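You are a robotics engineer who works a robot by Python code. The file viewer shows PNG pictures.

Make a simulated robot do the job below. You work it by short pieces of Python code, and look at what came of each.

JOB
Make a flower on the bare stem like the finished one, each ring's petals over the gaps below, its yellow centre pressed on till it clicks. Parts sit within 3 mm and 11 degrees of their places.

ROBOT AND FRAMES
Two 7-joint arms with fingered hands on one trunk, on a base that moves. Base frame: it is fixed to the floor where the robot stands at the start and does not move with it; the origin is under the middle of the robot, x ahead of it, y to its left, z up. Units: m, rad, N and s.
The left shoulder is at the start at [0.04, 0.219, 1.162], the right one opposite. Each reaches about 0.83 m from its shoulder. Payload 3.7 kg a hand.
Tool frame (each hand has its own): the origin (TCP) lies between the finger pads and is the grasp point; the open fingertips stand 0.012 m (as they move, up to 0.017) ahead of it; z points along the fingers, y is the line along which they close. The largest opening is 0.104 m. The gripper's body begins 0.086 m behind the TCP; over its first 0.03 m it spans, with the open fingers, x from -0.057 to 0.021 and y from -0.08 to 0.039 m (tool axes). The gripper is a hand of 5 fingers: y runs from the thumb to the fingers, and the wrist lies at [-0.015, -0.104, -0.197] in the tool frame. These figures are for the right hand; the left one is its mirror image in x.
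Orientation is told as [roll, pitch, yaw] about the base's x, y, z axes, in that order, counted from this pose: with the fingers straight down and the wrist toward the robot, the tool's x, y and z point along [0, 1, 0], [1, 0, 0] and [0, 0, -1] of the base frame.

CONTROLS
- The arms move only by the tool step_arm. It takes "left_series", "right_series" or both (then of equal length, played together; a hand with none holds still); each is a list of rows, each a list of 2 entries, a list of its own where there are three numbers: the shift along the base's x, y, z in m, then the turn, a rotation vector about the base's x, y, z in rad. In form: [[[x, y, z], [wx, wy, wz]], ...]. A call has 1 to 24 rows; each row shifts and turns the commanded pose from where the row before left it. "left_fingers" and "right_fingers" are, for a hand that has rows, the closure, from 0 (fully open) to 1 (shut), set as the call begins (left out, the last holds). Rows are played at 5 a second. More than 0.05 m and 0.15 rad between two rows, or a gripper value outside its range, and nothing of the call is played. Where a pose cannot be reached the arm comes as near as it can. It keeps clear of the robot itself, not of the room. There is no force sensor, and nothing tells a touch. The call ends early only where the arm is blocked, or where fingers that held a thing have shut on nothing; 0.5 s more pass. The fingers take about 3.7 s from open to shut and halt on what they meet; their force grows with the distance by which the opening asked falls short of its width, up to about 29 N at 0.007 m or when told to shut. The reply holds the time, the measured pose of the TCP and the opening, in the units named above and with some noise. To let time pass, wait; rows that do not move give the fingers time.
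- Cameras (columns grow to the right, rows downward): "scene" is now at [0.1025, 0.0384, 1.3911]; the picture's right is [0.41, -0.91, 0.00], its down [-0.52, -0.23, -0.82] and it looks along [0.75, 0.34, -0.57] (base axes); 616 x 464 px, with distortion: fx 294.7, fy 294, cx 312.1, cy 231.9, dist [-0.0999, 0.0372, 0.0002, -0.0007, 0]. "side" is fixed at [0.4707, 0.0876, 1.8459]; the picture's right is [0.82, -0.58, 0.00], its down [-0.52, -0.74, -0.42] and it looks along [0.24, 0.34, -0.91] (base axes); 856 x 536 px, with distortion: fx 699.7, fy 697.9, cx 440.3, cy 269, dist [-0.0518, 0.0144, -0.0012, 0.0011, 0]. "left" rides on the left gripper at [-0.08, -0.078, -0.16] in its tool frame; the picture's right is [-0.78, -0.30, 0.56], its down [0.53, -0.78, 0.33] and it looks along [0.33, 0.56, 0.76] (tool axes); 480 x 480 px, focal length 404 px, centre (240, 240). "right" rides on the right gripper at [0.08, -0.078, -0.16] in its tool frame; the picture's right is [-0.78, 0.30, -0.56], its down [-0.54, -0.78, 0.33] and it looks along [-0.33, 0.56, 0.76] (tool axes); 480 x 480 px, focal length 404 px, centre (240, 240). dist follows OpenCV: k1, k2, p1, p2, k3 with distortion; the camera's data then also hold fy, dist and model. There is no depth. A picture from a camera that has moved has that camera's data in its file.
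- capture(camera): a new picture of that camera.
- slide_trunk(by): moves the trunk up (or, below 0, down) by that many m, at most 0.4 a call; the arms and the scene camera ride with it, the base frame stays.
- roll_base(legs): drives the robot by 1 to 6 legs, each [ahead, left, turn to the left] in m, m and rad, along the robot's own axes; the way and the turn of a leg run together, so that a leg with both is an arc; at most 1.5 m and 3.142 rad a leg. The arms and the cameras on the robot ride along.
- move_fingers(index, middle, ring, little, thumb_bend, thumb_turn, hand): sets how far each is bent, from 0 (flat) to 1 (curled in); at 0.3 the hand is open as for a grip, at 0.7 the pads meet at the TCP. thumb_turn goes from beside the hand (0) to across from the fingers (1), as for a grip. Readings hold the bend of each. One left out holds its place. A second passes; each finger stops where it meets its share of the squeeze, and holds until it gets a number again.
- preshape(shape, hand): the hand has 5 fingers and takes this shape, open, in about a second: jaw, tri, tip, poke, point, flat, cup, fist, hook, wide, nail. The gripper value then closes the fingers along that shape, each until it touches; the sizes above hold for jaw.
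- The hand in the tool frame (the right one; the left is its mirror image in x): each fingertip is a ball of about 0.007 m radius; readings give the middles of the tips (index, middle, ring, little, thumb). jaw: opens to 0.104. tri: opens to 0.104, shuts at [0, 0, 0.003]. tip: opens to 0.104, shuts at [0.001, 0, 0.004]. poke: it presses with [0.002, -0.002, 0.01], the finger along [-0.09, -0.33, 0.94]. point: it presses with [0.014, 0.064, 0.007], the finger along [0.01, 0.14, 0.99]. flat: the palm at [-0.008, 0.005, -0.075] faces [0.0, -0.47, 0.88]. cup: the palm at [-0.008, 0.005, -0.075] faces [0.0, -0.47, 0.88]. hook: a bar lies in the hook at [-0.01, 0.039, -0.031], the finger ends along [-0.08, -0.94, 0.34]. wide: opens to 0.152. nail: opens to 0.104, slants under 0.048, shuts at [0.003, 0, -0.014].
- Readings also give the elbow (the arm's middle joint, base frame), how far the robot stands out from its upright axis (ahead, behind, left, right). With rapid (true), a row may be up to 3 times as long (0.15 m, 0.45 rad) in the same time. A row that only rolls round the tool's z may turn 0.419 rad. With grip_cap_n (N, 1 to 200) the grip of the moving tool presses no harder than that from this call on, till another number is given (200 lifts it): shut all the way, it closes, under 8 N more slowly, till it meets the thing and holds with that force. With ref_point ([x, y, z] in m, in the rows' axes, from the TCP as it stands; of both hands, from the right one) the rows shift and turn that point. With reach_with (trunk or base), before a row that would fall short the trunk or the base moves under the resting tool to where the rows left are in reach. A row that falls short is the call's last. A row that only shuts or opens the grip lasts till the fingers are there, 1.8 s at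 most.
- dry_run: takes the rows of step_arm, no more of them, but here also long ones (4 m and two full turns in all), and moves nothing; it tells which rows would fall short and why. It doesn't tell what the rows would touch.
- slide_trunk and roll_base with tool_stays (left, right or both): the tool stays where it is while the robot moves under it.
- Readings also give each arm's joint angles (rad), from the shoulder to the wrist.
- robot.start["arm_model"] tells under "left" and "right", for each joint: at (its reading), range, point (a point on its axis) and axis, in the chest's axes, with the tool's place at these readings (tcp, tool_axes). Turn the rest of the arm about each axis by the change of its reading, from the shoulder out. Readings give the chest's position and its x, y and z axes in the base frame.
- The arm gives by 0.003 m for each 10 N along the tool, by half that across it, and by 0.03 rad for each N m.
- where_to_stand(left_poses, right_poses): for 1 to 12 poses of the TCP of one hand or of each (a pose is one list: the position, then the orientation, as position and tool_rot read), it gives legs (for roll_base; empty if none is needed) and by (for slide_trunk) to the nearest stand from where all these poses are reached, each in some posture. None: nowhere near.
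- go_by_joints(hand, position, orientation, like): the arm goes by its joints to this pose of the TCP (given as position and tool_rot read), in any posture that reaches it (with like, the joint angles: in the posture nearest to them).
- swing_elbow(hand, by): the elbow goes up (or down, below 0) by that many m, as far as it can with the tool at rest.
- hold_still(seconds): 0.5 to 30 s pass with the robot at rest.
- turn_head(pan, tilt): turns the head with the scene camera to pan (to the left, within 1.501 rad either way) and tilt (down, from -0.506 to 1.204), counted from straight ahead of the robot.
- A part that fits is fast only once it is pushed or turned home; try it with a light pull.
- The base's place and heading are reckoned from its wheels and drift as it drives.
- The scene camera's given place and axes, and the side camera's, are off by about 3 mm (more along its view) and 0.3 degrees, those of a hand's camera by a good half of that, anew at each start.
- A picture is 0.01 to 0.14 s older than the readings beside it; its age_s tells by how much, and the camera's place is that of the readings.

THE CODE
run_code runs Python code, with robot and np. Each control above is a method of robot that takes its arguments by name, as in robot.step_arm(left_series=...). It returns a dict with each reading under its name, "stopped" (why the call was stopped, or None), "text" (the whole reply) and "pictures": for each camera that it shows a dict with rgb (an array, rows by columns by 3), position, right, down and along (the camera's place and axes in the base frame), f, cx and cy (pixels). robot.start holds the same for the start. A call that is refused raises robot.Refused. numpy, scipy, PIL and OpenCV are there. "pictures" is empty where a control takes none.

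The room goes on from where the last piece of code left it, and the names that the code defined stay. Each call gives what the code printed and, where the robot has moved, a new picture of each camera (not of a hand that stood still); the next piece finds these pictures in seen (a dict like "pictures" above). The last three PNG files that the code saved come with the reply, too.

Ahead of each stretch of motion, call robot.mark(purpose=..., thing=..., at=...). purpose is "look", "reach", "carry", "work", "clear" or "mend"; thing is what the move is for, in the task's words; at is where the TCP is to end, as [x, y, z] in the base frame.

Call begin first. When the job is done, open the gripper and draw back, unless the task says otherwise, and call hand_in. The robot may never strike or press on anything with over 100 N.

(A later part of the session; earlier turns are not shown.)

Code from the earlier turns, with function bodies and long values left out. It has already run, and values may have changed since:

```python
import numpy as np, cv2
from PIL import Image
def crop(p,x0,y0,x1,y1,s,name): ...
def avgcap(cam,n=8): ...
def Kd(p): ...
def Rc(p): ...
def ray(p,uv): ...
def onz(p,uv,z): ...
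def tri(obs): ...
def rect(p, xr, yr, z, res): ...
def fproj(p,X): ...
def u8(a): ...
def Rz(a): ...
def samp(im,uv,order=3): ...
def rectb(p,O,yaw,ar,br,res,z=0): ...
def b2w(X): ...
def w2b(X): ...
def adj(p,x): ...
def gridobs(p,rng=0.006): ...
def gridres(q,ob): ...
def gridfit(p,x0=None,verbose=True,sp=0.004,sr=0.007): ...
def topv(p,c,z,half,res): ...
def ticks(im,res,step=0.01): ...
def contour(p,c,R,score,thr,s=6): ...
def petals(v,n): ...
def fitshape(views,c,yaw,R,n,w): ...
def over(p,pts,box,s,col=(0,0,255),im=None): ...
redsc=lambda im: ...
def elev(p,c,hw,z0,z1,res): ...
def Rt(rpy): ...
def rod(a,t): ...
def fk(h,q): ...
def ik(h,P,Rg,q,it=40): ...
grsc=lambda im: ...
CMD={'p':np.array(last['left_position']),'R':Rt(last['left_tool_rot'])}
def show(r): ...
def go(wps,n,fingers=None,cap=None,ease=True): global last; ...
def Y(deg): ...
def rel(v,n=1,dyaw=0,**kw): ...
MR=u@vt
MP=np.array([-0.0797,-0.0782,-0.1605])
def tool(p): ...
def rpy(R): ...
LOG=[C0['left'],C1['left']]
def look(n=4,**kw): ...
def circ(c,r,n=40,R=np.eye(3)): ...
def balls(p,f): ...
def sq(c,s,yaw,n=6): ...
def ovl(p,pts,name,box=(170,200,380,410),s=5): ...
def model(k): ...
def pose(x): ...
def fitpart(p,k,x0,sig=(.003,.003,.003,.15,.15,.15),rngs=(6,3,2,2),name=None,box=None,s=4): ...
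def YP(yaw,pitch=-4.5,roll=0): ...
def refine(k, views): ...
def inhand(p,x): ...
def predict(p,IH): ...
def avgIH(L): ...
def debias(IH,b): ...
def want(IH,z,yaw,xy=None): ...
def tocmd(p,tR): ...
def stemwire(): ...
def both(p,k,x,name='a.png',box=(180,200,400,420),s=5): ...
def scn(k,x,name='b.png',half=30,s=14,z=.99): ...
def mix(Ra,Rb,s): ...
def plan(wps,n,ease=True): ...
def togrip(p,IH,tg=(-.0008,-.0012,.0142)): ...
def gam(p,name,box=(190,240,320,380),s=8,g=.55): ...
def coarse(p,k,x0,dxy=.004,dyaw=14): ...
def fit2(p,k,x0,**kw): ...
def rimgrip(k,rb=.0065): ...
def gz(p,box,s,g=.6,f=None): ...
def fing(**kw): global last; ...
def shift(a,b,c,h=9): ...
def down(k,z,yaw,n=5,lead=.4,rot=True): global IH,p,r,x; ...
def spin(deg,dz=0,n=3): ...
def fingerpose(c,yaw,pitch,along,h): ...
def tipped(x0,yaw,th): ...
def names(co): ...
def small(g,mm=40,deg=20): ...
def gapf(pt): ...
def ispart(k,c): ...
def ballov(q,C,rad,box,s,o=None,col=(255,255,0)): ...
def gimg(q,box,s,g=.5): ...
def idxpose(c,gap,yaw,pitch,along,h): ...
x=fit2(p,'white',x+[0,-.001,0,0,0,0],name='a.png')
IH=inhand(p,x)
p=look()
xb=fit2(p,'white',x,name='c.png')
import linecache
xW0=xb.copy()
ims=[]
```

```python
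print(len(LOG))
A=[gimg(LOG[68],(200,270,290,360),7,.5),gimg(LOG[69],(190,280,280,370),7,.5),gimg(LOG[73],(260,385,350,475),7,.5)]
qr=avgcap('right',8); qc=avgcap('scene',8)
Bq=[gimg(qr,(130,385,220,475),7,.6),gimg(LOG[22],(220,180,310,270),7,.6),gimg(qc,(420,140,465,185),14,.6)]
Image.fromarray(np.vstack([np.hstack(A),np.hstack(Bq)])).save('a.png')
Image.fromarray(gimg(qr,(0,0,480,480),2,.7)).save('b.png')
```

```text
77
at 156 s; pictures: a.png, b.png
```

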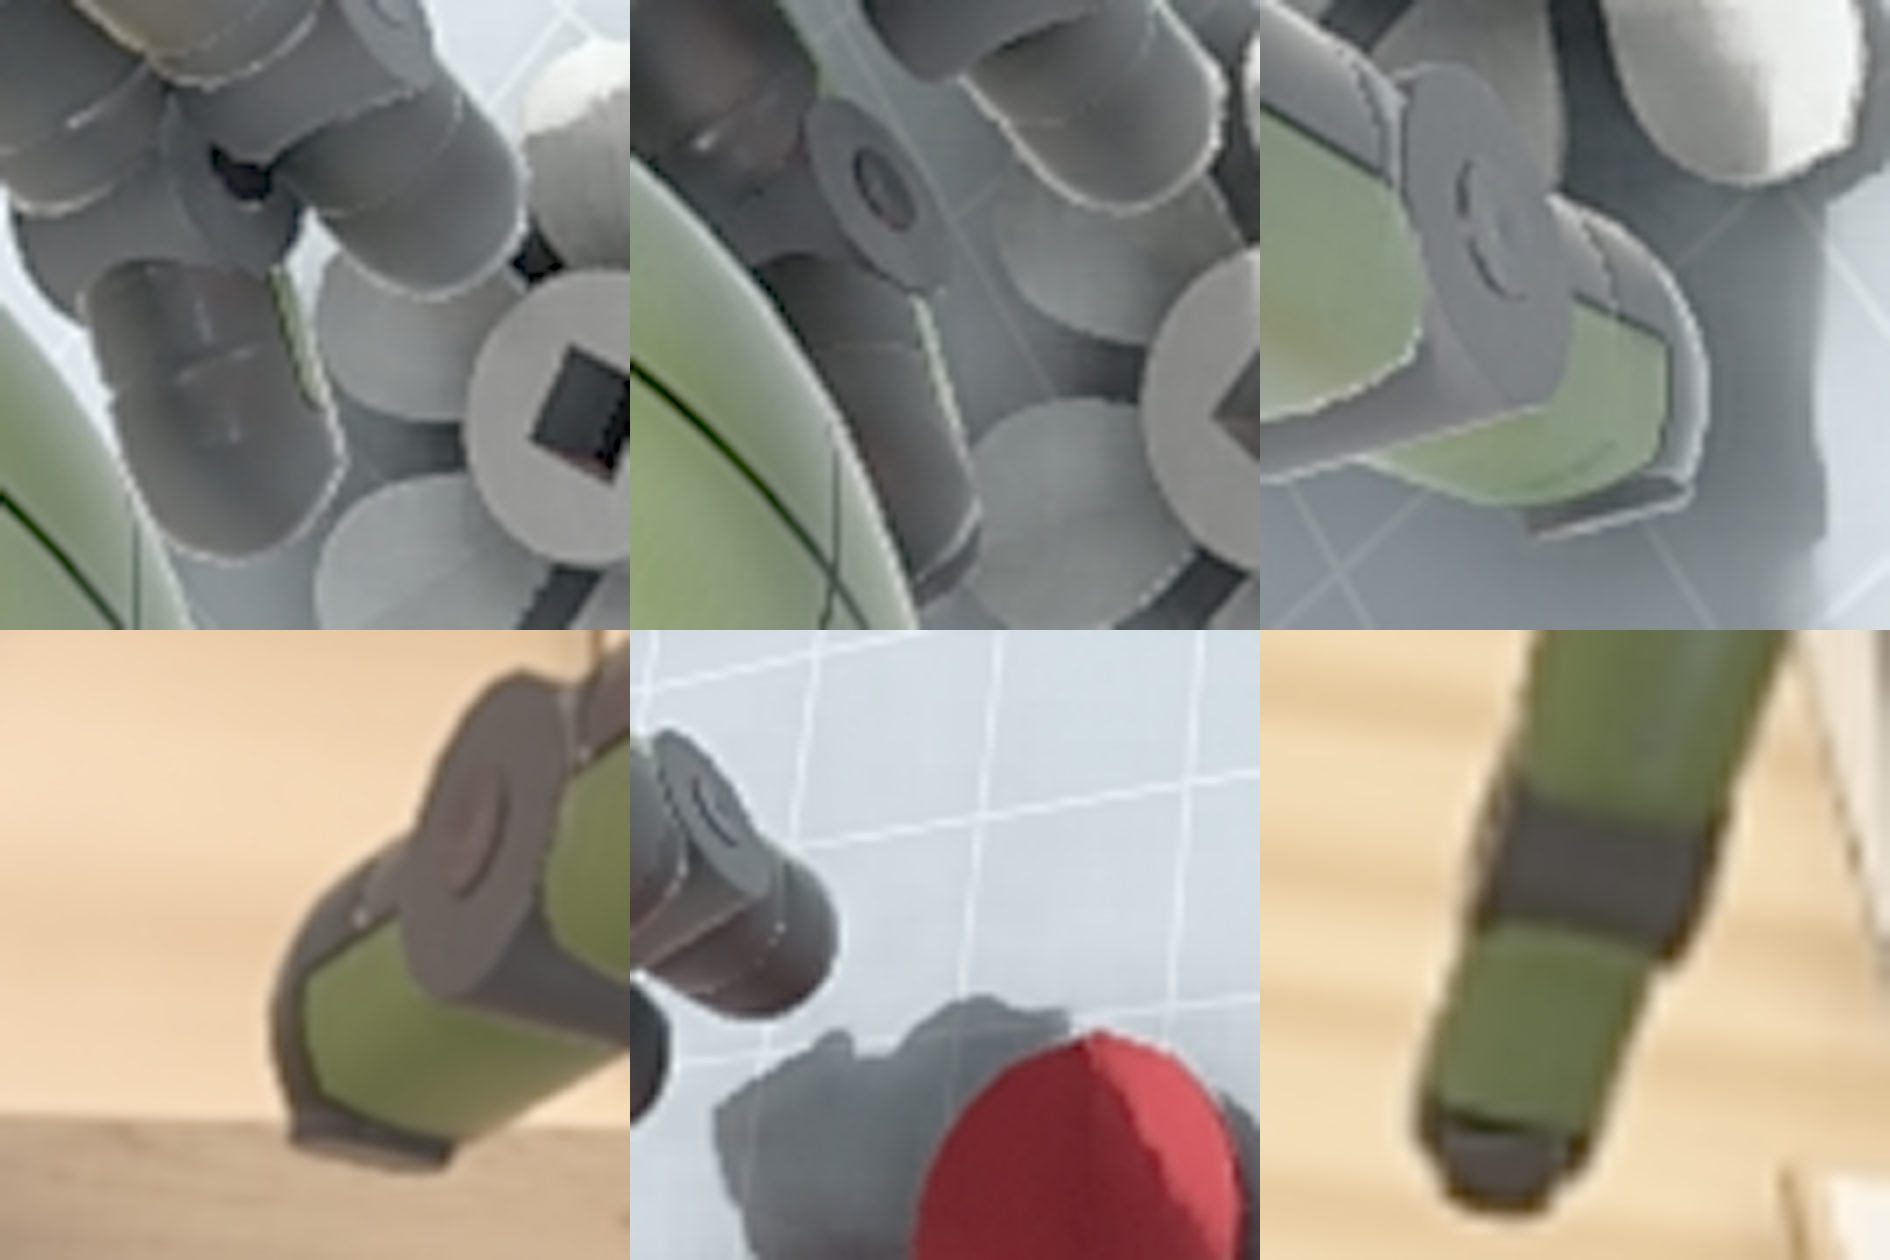

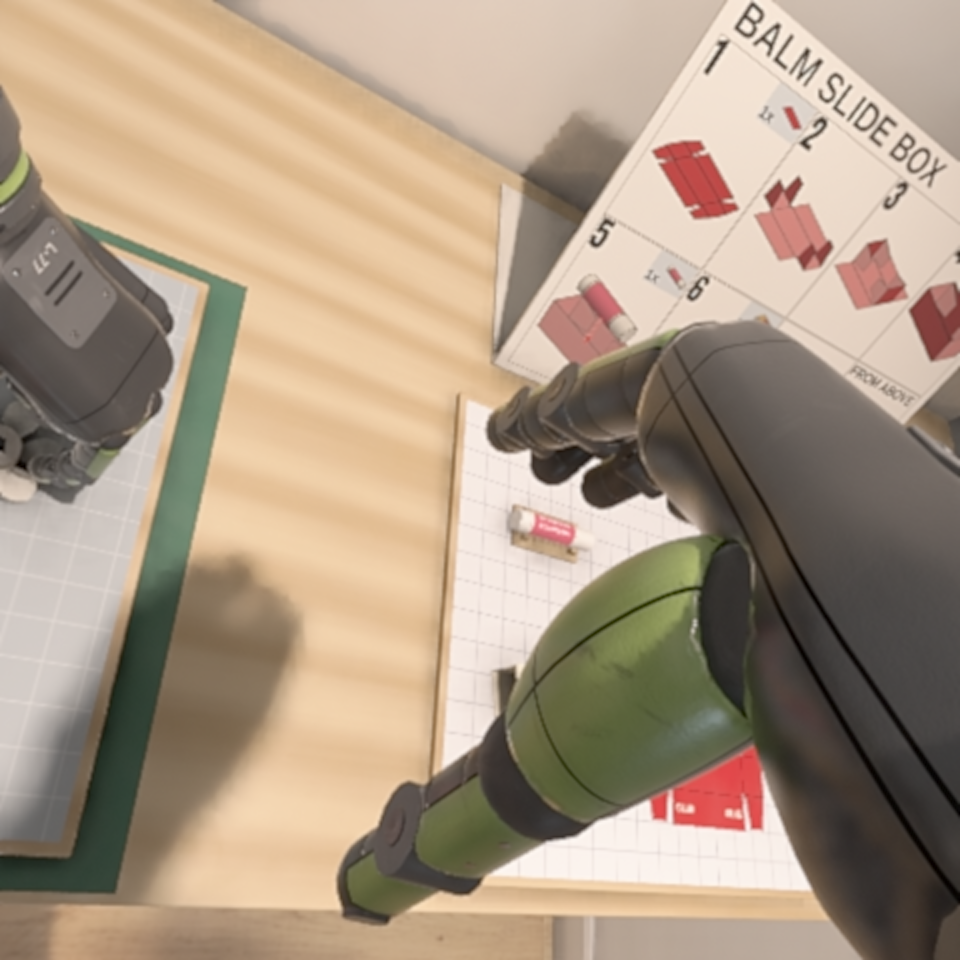

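```python
def bp(uv,xpl):
    v=MR.T@np.array([(uv[0]-240)/404,(uv[1]-240)/404,1.]); s=(xpl/1000-MP[0])/v[0]; return (MP+s*v)*1000
print(MR,MP)
def rep(name,ball,disc,dx,nail=None,sg=1):
    ball=np.array(ball,float); D=bp(disc,ball[0]-dx); a=(ball-D)[1:]; L=np.linalg.norm(a); a/=L
    s='%s L %.1f slant %.0f'%(name,L,np.degrees(np.arctan2(-sg*a[0],a[1])))
    if nail:
        for w in (4,5,6):
            N=(bp(nail,ball[0]-w)-ball)[1:]; s+=' | w%d along %.1f back %.1f'%(w,N@a,sg*(N[0]*a[1]-N[1]*a[0]))
    print(s)
for dx in (7,8):
    rep('mid .82',[7.6,-16,-19.2],(226.4,306.4),dx,(239.7,356.4))
    rep('mid .76',[9.0,-7.4,-6.7],(234.5,293.5),dx,(249,335))
    rep('idx .69',[-7.2,7.8,4.2],(253,266),dx)
for dx in (8,9):
    rep('th -56',[-3.5,-56,3],(293.5,417),dx,(321.5,455),-1)
    rep('th -46',[-2.7,-46,3.1],(288,408),dx,None,-1)
    rep('th -43',[-2.7,-43,3.1],(285,405),dx,None,-1)
    rep('th -30',[-3,-30.3,3.1],(278,378),dx,None,-1)
```

```text
[[-0.7759 -0.2962  0.5569]
 [ 0.5349 -0.777   0.332 ]
 [ 0.3344  0.5555  0.7613]] [-0.0797 -0.0782 -0.1605]
mid .82 L 16.3 slant 95 | w4 along 5.2 back 5.1 | w5 along 6.1 back 3.4 | w6 along 6.9 back 1.7
mid .76 L 19.2 slant 99 | w4 along -0.6 back 9.1 | w5 along 0.5 back 7.3 | w6 along 1.6 back 5.6
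idx .69 L 14.8 slant 35
mid .82 L 15.2 slant 89 | w4 along 5.8 back 4.5 | w5 along 6.4 back 2.7 | w6 along 7.1 back 0.9
mid .76 L 17.9 slant 93 | w4 along 0.2 back 9.1 | w5 along 1.2 back 7.3 | w6 along 2.1 back 5.4
idx .69 L 16.1 slant 26
th -56 L 20.3 slant -10 | w4 along 2.1 back 9.1 | w5 along -0.1 back 9.7 | w6 along -2.3 back 10.3
th -46 L 20.4 slant 8
th -43 L 22.3 slant 13
th -30 L 21.5 slant 20
th -56 L 22.3 slant -8 | w4 along 1.8 back 9.2 | w5 along -0.4 back 9.7 | w6 along -2.7 back 10.2
th -46 L 22.5 slant 9
th -43 L 24.4 slant 13
th -30 L 23.6 slant 20
at 156 s; pictures: none, as the robot has not moved
```

```python
robot.mark(purpose="mend",thing="white petal ring",at=[.704,.175,.856])
gp=np.degrees(xW0[5])-210
Rn=YP(gp,0); g=small(tocmd(p,(np.r_[xW0[:2],.888]-Rn@np.array([-.0043,0,0]),Rn)),30,8)
r=go([(CMD['p']+[0,.002,.007],CMD['R']),g],3,cap=200)
last=robot.preshape(shape='nail',hand='left'); show(last)
r=rel([0,0,-.004],7,fingers=0.56)
p=look(); x=fit2(p,'white',xW0,name='a.png',sig=(.003,.003,.0005,.01,.01,.15)); IH=inhand(p,x)
print(last['left_fingertips'])
gam(p,'b.png',box=(150,190,380,470),s=4)
```

```text
move mm [-2.8 16.7 12.3] deg 3.8
t 157.3 stop None pos [0.7064, 0.1749, 0.8882] err mm [ 0.5  0.1 -1.8] rot [  0.    -0.29 -91.9 ] open 0.0404
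   tips [[-6.0, 8.6, 3.9], [8.8, -14.4, -38.9], [-2.2, -47.2, 3.0]] bend [0.69, 0.9, 0.95, 0.96, 0.42, 0.98] q [1.65, 0.71, -1.96, 1.39, 2.35, -0.96, -1.26] chest [0.1966, 0.0203, 1.1615]
t 158.2 stop None pos [0.7063, 0.1747, 0.8882] err mm [ 0.4 -0.1 -1.8] rot [  0.    -0.29 -91.85] open 0.0935
   tips [[0.0, 56.3, 2.9], [8.4, -4.9, -44.6], [0.4, -58.8, 1.6]] bend [0.32, 0.92, 0.95, 0.96, 0.35, 0.98] q [1.65, 0.71, -1.96, 1.39, 2.35, -0.96, -1.26] chest [0.1965, 0.0202, 1.1615]
t 160.8 stop None pos [0.7055, 0.1763, 0.8861] err mm [-0.4  1.5  0.1] rot [  0.    -0.29 -91.85] open 0.0458
   tips [[-0.8, 30.2, -13.5], [8.8, -3.9, -47.8], [-0.5, -30.9, -13.7]] bend [0.61, 0.93, 0.95, 0.96, 0.39, 1.0] q [1.65, 0.71, -1.95, 1.38, 2.34, -0.95, -1.26] chest [0.1965, 0.0202, 1.1615]
n 40 mad mm 0.005 dx mm [ 2.3017 -1.376  -1.6241] deg [ 0.0781 -0.222   0.1317] sd [0.29 0.5  0.44]
read tcp [0.7053 0.1763 0.8853] [ -0.1   -0.27 -91.83] seen tcp [0.7084 0.1753 0.8839] [  0.12  -0.18 -91.7 ] diff [ 3.1 -1.  -1.4] cmd [0.7059 0.1748 0.886 ]
white pos [0.7046 0.1747 0.8556] tilt [0.1 0.1] yaw 118.4 n 402 med px 0.18
part in tool mm [-3.8  0.6 28.3] axis [ 0.004  0.004 -1.   ] tips in part [[-26.9, 12.3, 41.9], [-2.0, -13.1, 76.1], [25.8, -18.7, 41.9]]
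[[-0.0008, 0.0302, -0.0135], [0.0088, -0.0039, -0.0478], [0.0246, -0.0067, -0.0557], [0.0363, -0.0082, -0.0623], [-0.0005, -0.0309, -0.0137]]
at 161 s; pictures: scene, left, side, a.png, b.png
```

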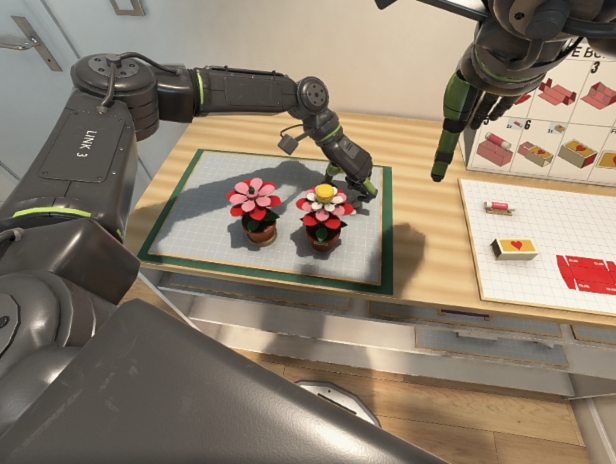

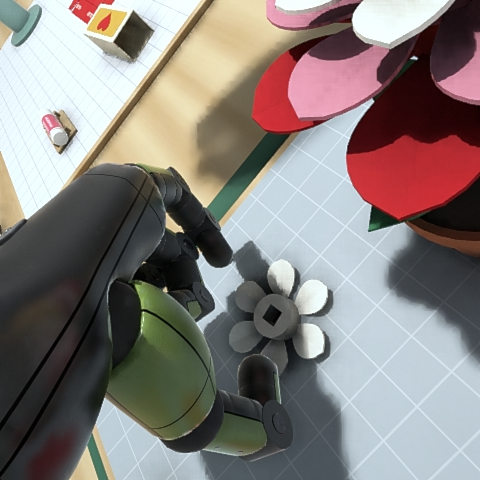

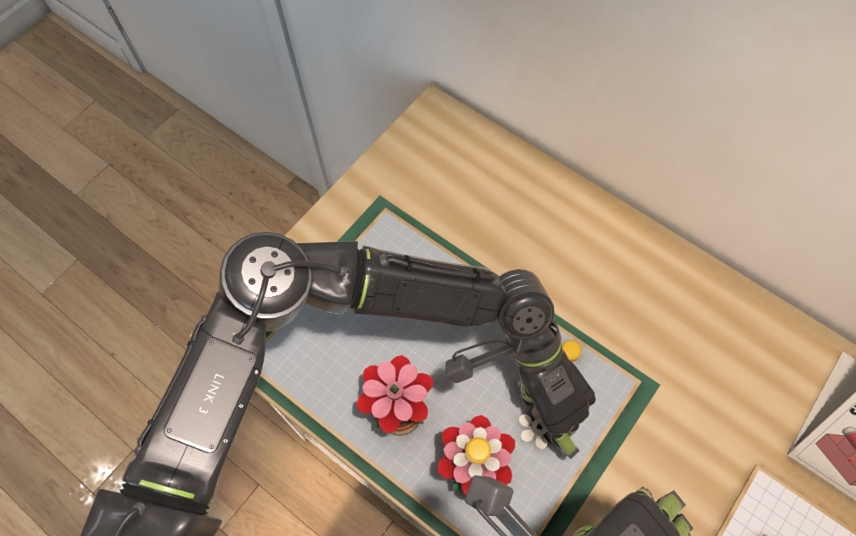

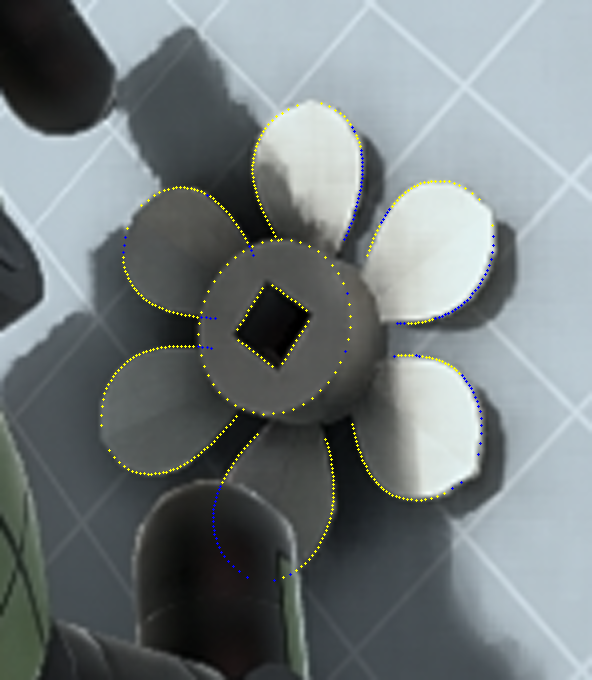

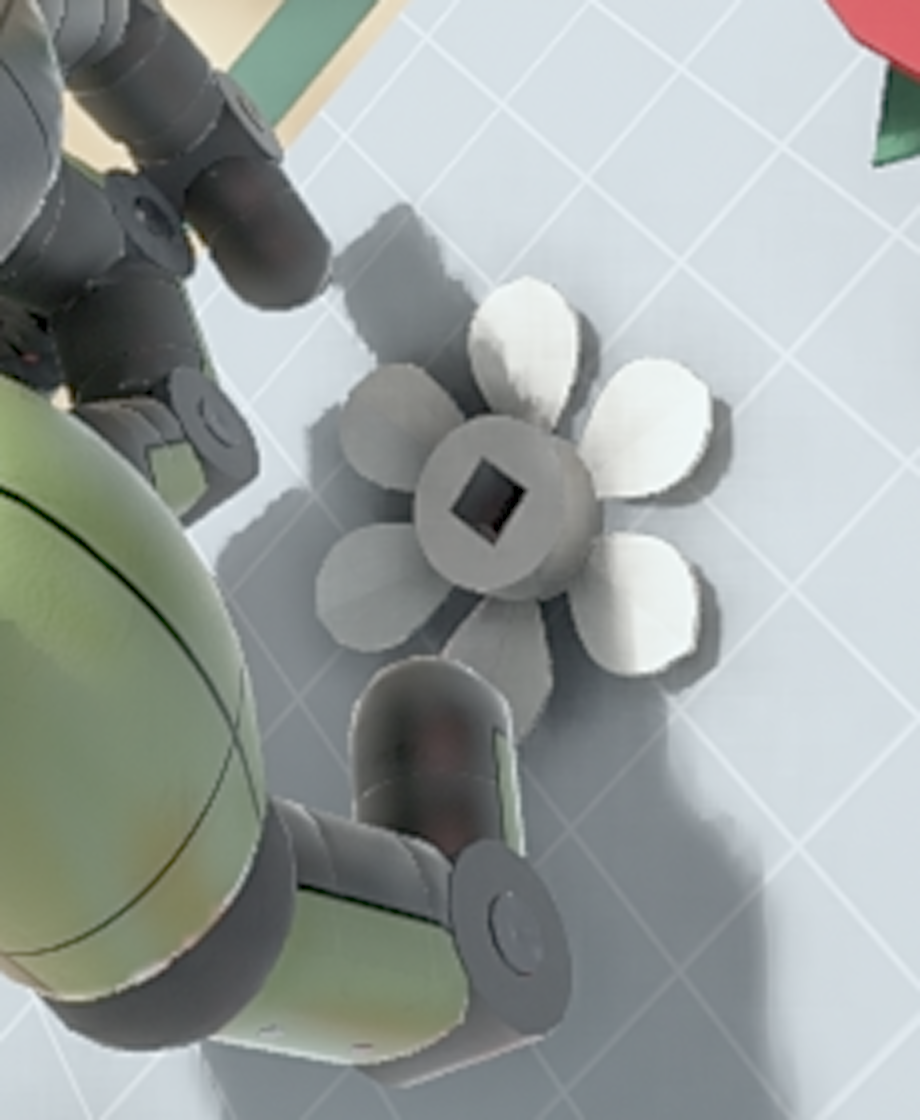

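```python
rep('th',[-1.8,-30.9,-13.7],(515/4+150,935/4+190),8.5,None,-1); rep('ix',[-2.1,30.2,-13.5],(247/4+150,112/4+190),7.5)
NC=np.array([-.0026,-.0004,-.0136])
Rn=YP(gp,-.1); g=small(tocmd(p,(np.r_[x[:2],x[2]+.0100]-Rn@NC,Rn)),35,2)
robot.mark(purpose="reach",thing="white petal ring",at=g[0].tolist())
r=go([(g[0]+[0,0,.014],CMD['R']),(g[0],CMD['R'])],6)
p=look(); x=fit2(p,'white',xW0,name='a.png'); IH=inhand(p,x)
for f_ in np.array(last['left_fingertips'])[[0,4]]: print(gapf(f_+[-.0013,0,0]))
gam(p,'b.png',box=(150,190,330,440),s=4)
```

```text
th L 27.0 slant 60
ix L 15.6 slant 52
move mm [ -1.2  -1.1 -31.9] deg 0.1
t 162.9 stop None pos [0.705, 0.1737, 0.8544] err mm [ 0.3 -0.   0.3] rot [  0.    -0.29 -91.85] open 0.0458
   tips [[-0.8, 30.2, -13.5], [8.8, -3.9, -47.8], [-0.5, -30.9, -13.7]] bend [0.61, 0.93, 0.95, 0.96, 0.39, 1.0] q [1.6, 0.69, -1.98, 1.36, 2.35, -0.9, -1.3] chest [0.1949, 0.0212, 1.16]
n 31 mad mm 0.019 dx mm [ 2.2482  0.0659 -4.2521] deg [ 0.0965 -0.2029  0.1753] sd [0.35 0.47 0.53]
read tcp [0.7039 0.1726 0.8566] [  0.02  -0.27 -91.82] seen tcp [0.707  0.1731 0.8525] [  0.22  -0.17 -91.64] diff [ 3.1  0.6 -4.1] cmd [0.7047 0.1737 0.8541]
white pos [0.7046 0.1747 0.8555] tilt [-0.   0.3] yaw 118.3 n 333 med px 0.25
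part in tool mm [-2.4 -1.4 -3. ] axis [ 0.009  0.003 -1.   ] tips in part [[-28.2, 14.5, 10.6], [-3.2, -10.7, 44.9], [24.6, -16.3, 10.7]]
[-31.6  -0.2  10.6]
[29.5 -0.5 10.6]
at 163 s; pictures: scene, left, side, a.png, b.png
```

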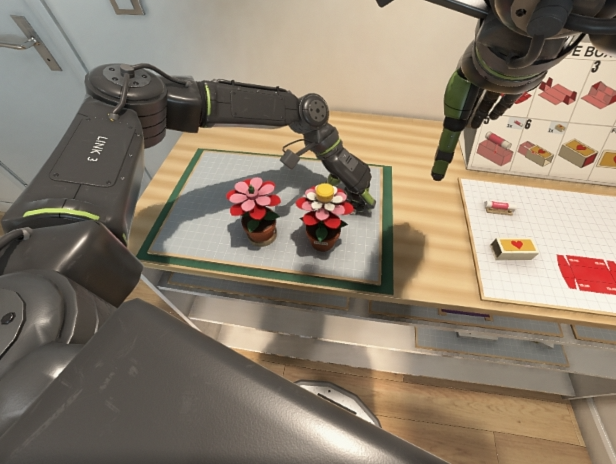

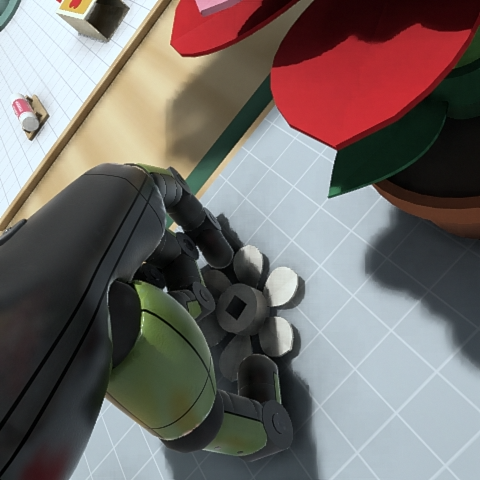

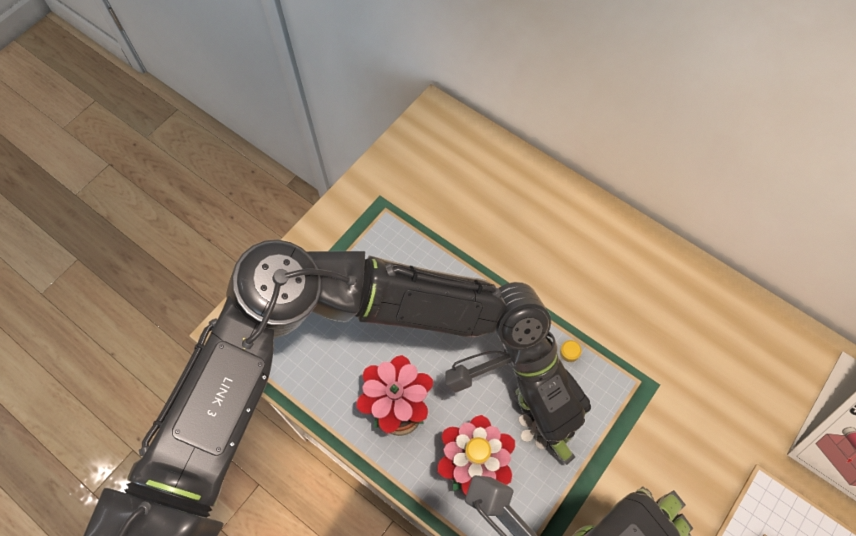

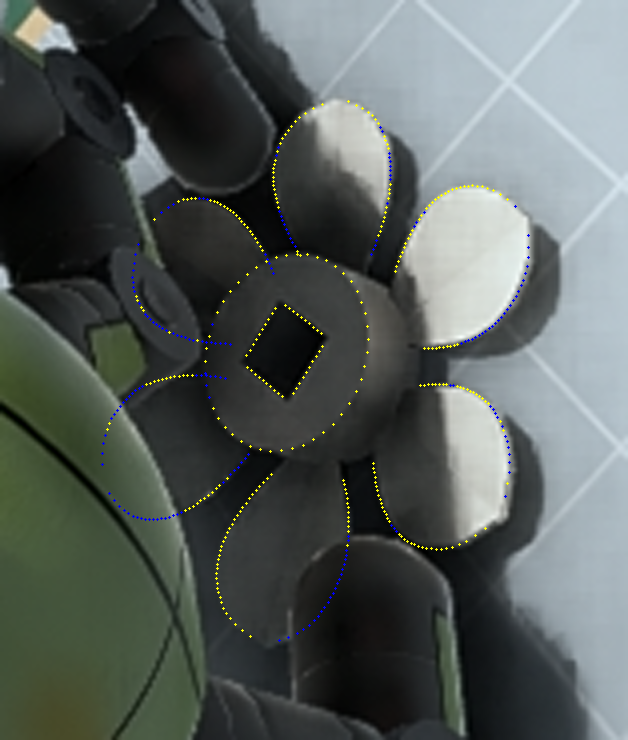

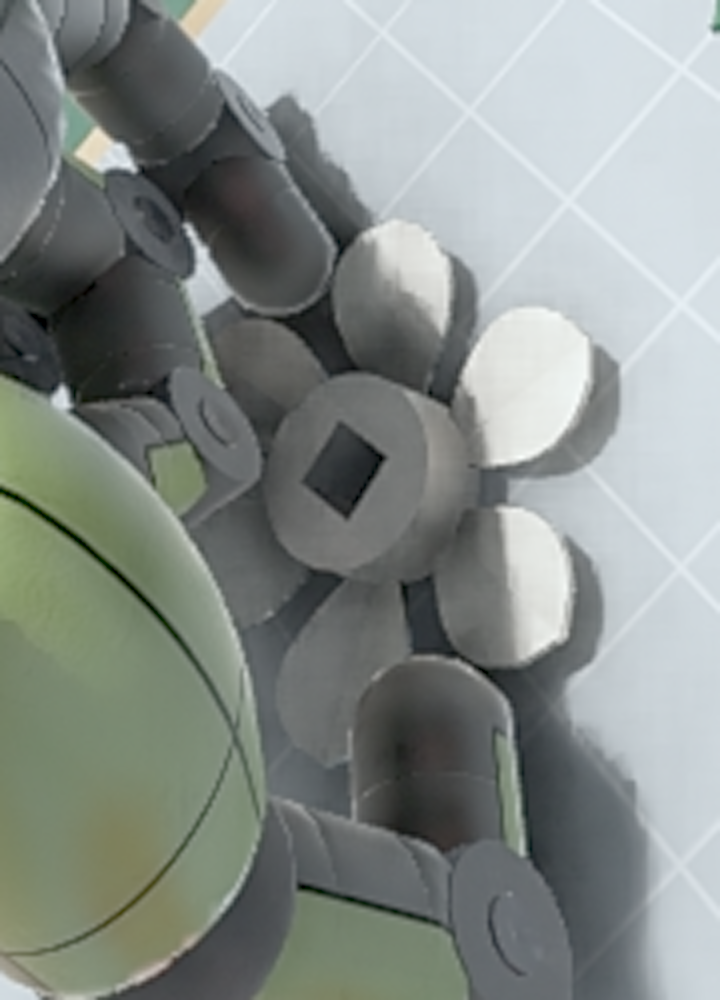

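```python
r=rel([0,.0007,0],1,fingers=0.83,cap=5)
p=look(); x=fit2(p,'white',x,name='a.png'); IH=inhand(p,x)
for f_ in np.array(last['left_fingertips'])[[0,4]]: print(gapf(f_+[-.0013,0,0]))
gam(p,'b.png',box=(150,190,330,440),s=4)
```

```text
t 164.0 stop None pos [0.7035, 0.1741, 0.8557] err mm [-1.2 -0.3  1.6] rot [  0.    -0.29 -91.85] open 0.0351
   tips [[-2.3, 25.5, -13.3], [9.0, -3.7, -51.7], [-1.9, -27.2, -15.0]] bend [0.67, 0.96, 0.98, 0.99, 0.45, 1.0] q [1.6, 0.69, -1.97, 1.36, 2.35, -0.91, -1.31] chest [0.1947, 0.0211, 1.16]
n 32 mad mm 0.007 dx mm [ 2.1942 -0.0615 -0.3363] deg [-0.0126 -0.2     0.1817] sd [0.28 0.44 0.48]
read tcp [0.7042 0.1738 0.8537] [ -0.08  -0.19 -91.85] seen tcp [0.7072 0.174  0.8536] [  0.12  -0.2  -91.67] diff [ 3.   0.1 -0. ] cmd [0.7047 0.1744 0.8541]
white pos [0.7046 0.1754 0.8554] tilt [ 0.6 -0.1] yaw 119.7 n 307 med px 0.27
part in tool mm [-2.7 -1.3 -1.8] axis [ 0.001  0.014 -1.   ] tips in part [[-23.0, 13.6, 11.8], [-3.4, -11.5, 49.8], [21.9, -14.2, 12.8]]
[-26.6   1.6  11.8]
[26.1 -0.1 12.8]
at 164 s; pictures: scene, left, side, a.png, b.png
```

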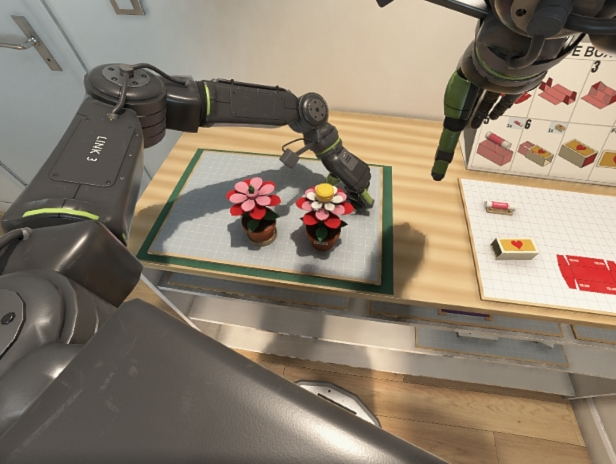

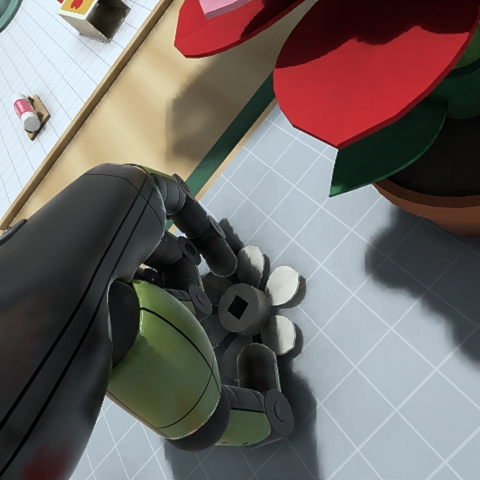

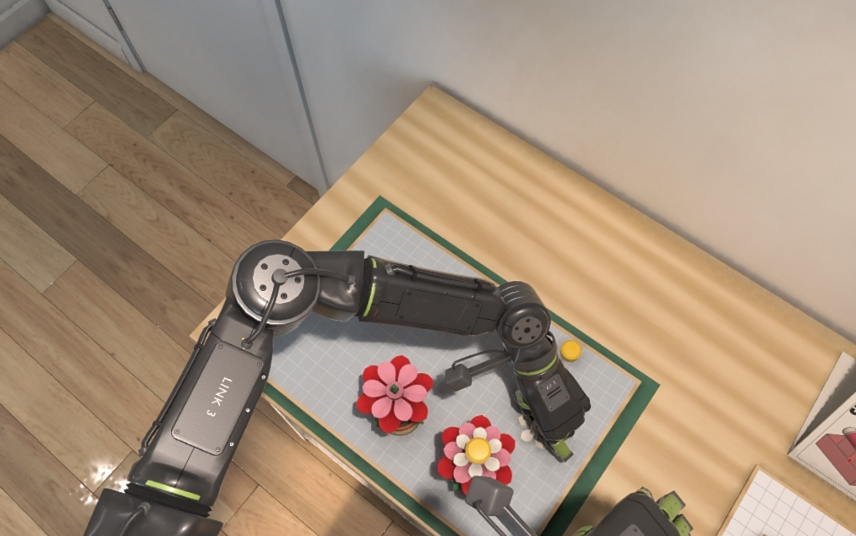

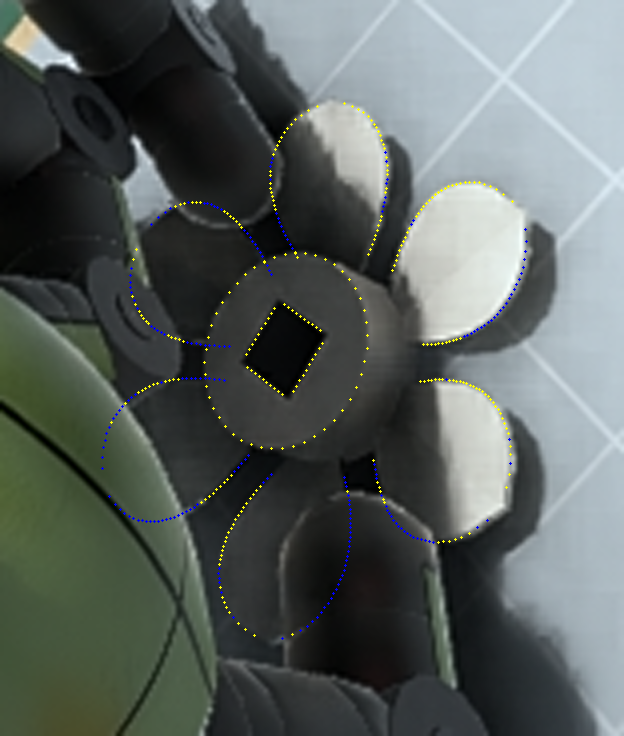

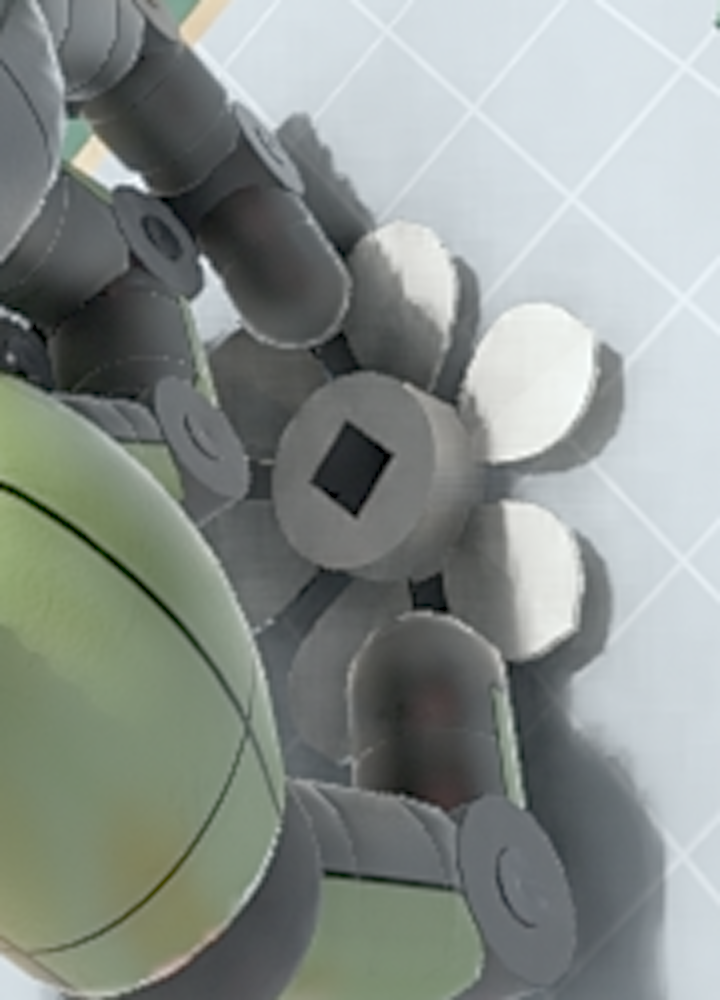

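```python
robot.mark(purpose="carry",thing="white petal ring",at=[.556,.304,.987])
dz=[.0007,.0007,.0007,.0008,.001,.0015,.0022,.002,.001]
last=r=robot.step_arm(left_series=[[[0,0,z],[0,0,0]] for z in dz]); CMD['p']=CMD['p']+[0,0,sum(dz)]; show(r)
if r['stopped']: print(r['text'])
p=look(); xa=fit2(p,'white',predict(p,IH)-[0,0,.001,0,0,0],name='a.png'); IHa=inhand(p,xa)
gam(p,'b.png',box=(150,190,330,440),s=4)
```

```text
t 166.0 stop None pos [0.7042, 0.1725, 0.8662] err mm [-0.5 -1.9  1.5] rot [  0.    -0.29 -91.85] open 0.0351
   tips [[-2.3, 25.5, -13.3], [8.6, -2.1, -57.9], [-1.9, -27.2, -15.0]] bend [0.67, 1.0, 1.0, 1.0, 0.45, 1.0] q [1.61, 0.7, -1.97, 1.37, 2.35, -0.92, -1.29] chest [0.1949, 0.0212, 1.16]
n 34 mad mm 0.006 dx mm [ 3.9718 -0.1001 -3.1851] deg [ 0.0726 -0.1145  0.1734] sd [0.26 0.47 0.48]
read tcp [0.7023 0.1731 0.8659] [  0.    -0.26 -91.85] seen tcp [0.7069 0.1734 0.8627] [  0.12  -0.18 -91.68] diff [ 4.5  0.3 -3.1] cmd [0.7047 0.1744 0.8647]
white pos [0.7043 0.1749 0.8645] tilt [ 1.  -0.2] yaw 119.7 n 305 med px 0.24
part in tool mm [-2.6 -1.4 -1.8] axis [-0.001  0.021 -1.   ] tips in part [[-22.9, 13.6, 12.0], [-4.3, -10.6, 56.0], [21.9, -14.2, 12.6]]
at 166 s; pictures: scene, left, side, a.png, b.png
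```

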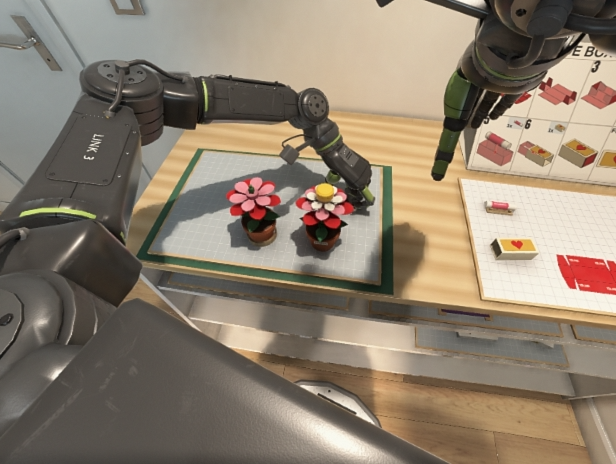

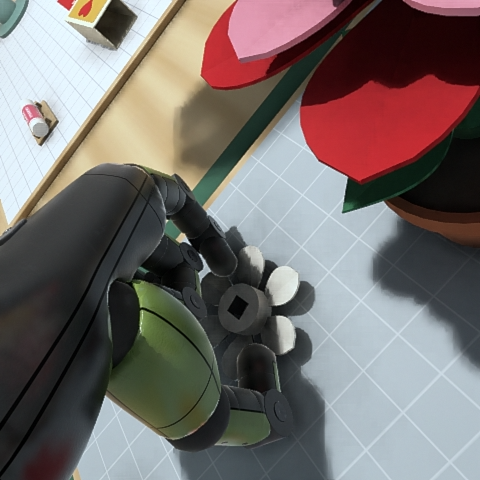

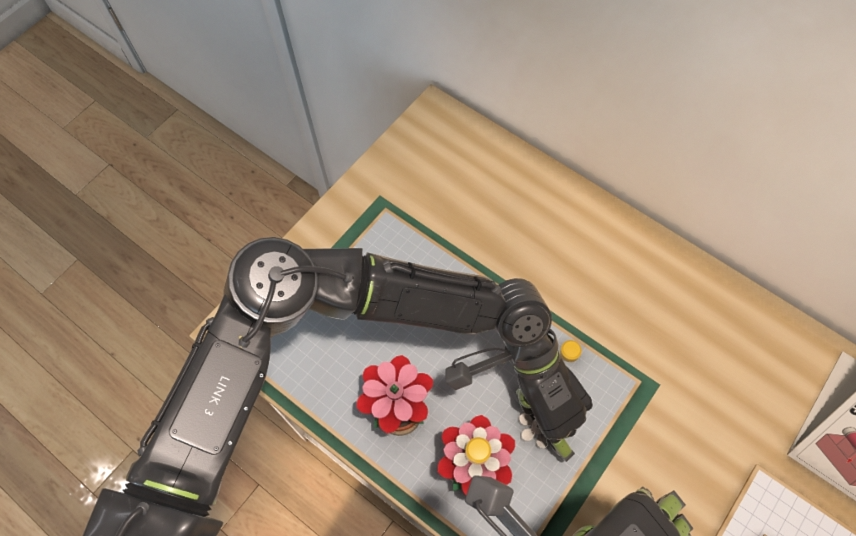

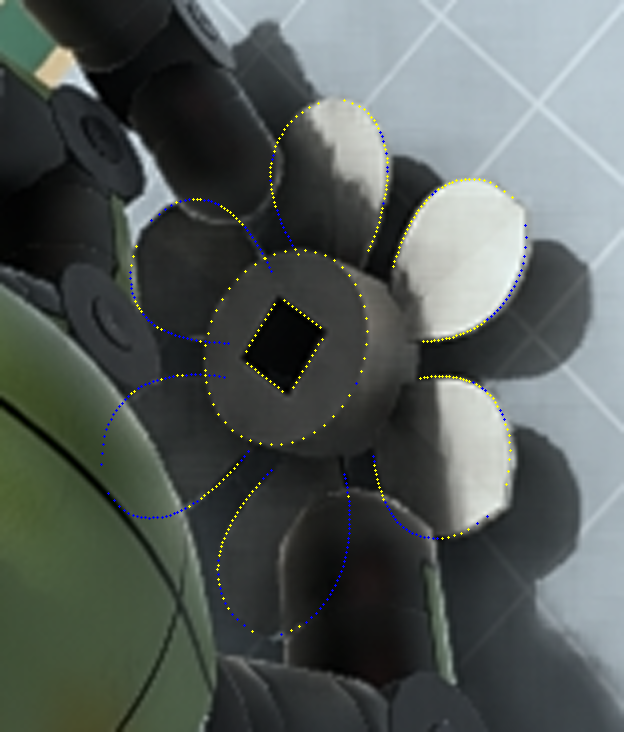

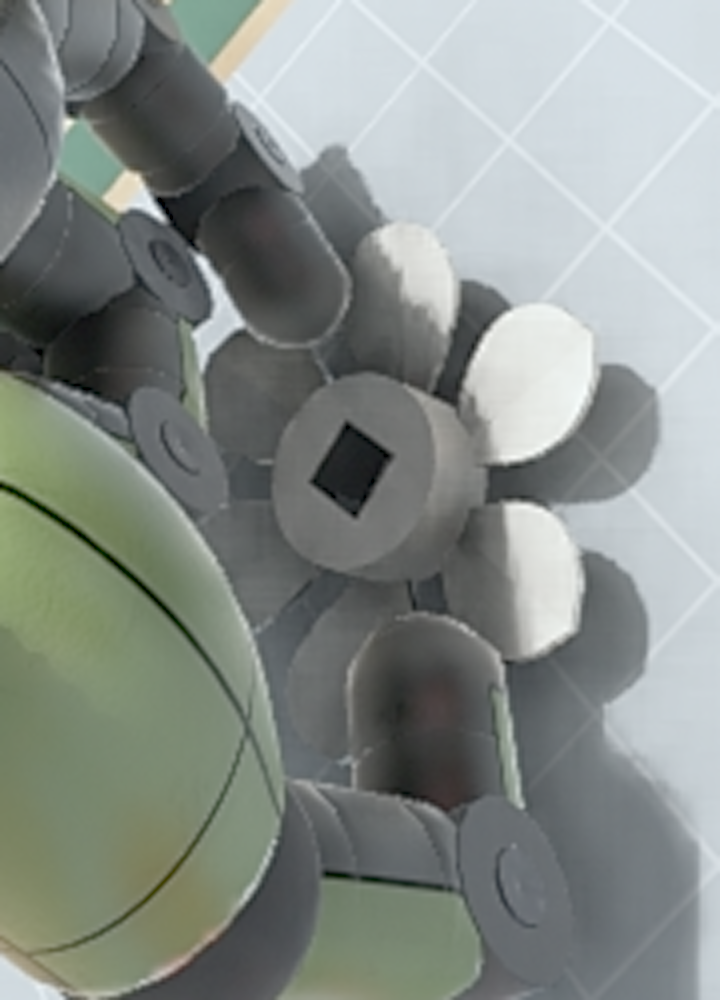

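```python
x=xa; IH=IHa; WY=106.8
g=tocmd(p,want(IH,1.011,WY)); print(g[0],rpy(g[1])); assert abs(rpy(g[1])[2]+104.5)<3
Ra=CMD['R']; Pa=CMD['p']
wps=[(Pa+[-.001,.012,.06],mix(Ra,g[1],.1)),(np.array([.685,.245,1.0]),mix(Ra,g[1],.35)),(np.array([.62,.295,1.03]),mix(Ra,g[1],.75)),(g[0]+[.006,0,.014],g[1]),g]
t_=robot.dry_run(left_series=plan(wps,18)[0])['text']; print(t_)
if t_.startswith('every row'):
    r=go(wps,18)
    p=look(); x=fit2(p,'white',predict(p,IH)); IH=inhand(p,x); both(p,'white',x,box=(170,220,370,420)); q=scn('white',x)
```

```text
[0.5559 0.3034 1.0112] [  -0.13   -1.33 -104.98]
every row is in reach
left fingertips at the last pose, as now bent (base frame): [[0.548, 0.28, 1.025], [0.566, 0.305, 1.069], [0.582, 0.304, 1.075], [0.594, 0.301, 1.08], [0.561, 0.331, 1.026]]
t 170.1 stop None pos [0.5557, 0.3039, 1.0119] err mm [-0.2  0.5  0.7] rot [  -0.11   -1.2  -104.91] open 0.0349
   tips [[-2.3, 25.5, -13.3], [8.7, -3.0, -54.4], [-1.9, -27.2, -15.0]] bend [0.67, 0.97, 0.99, 1.0, 0.45, 1.0] q [2.0, 1.28, -1.93, 1.84, 2.34, -1.41, -1.33] chest [0.196, 0.0218, 1.161]
n 63 mad mm 0.019 dx mm [ 1.9327 -0.6097 -2.0975] deg [-0.0308 -0.2209  0.1003] sd [0.19 0.31 0.31]
read tcp [0.5548 0.3033 1.0115] [  -0.25   -1.22 -104.85] seen tcp [0.5575 0.3027 1.0096] [  -0.03   -1.2  -104.75] diff [ 2.7 -0.6 -1.8] cmd [0.5559 0.3034 1.0112]
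white pos [0.5545 0.306  1.0132] tilt [-0.2 -0.4] yaw 105.9 n 249 med px 0.3
part in tool mm [-3.7 -2.3 -3.6] axis [-0.008  0.019 -1.   ] tips in part [[-24.6, 12.8, 10.2], [-5.2, -11.9, 50.7], [20.6, -14.4, 10.9]]
at 170 s; pictures: scene, left, side, a.png, b.png
```

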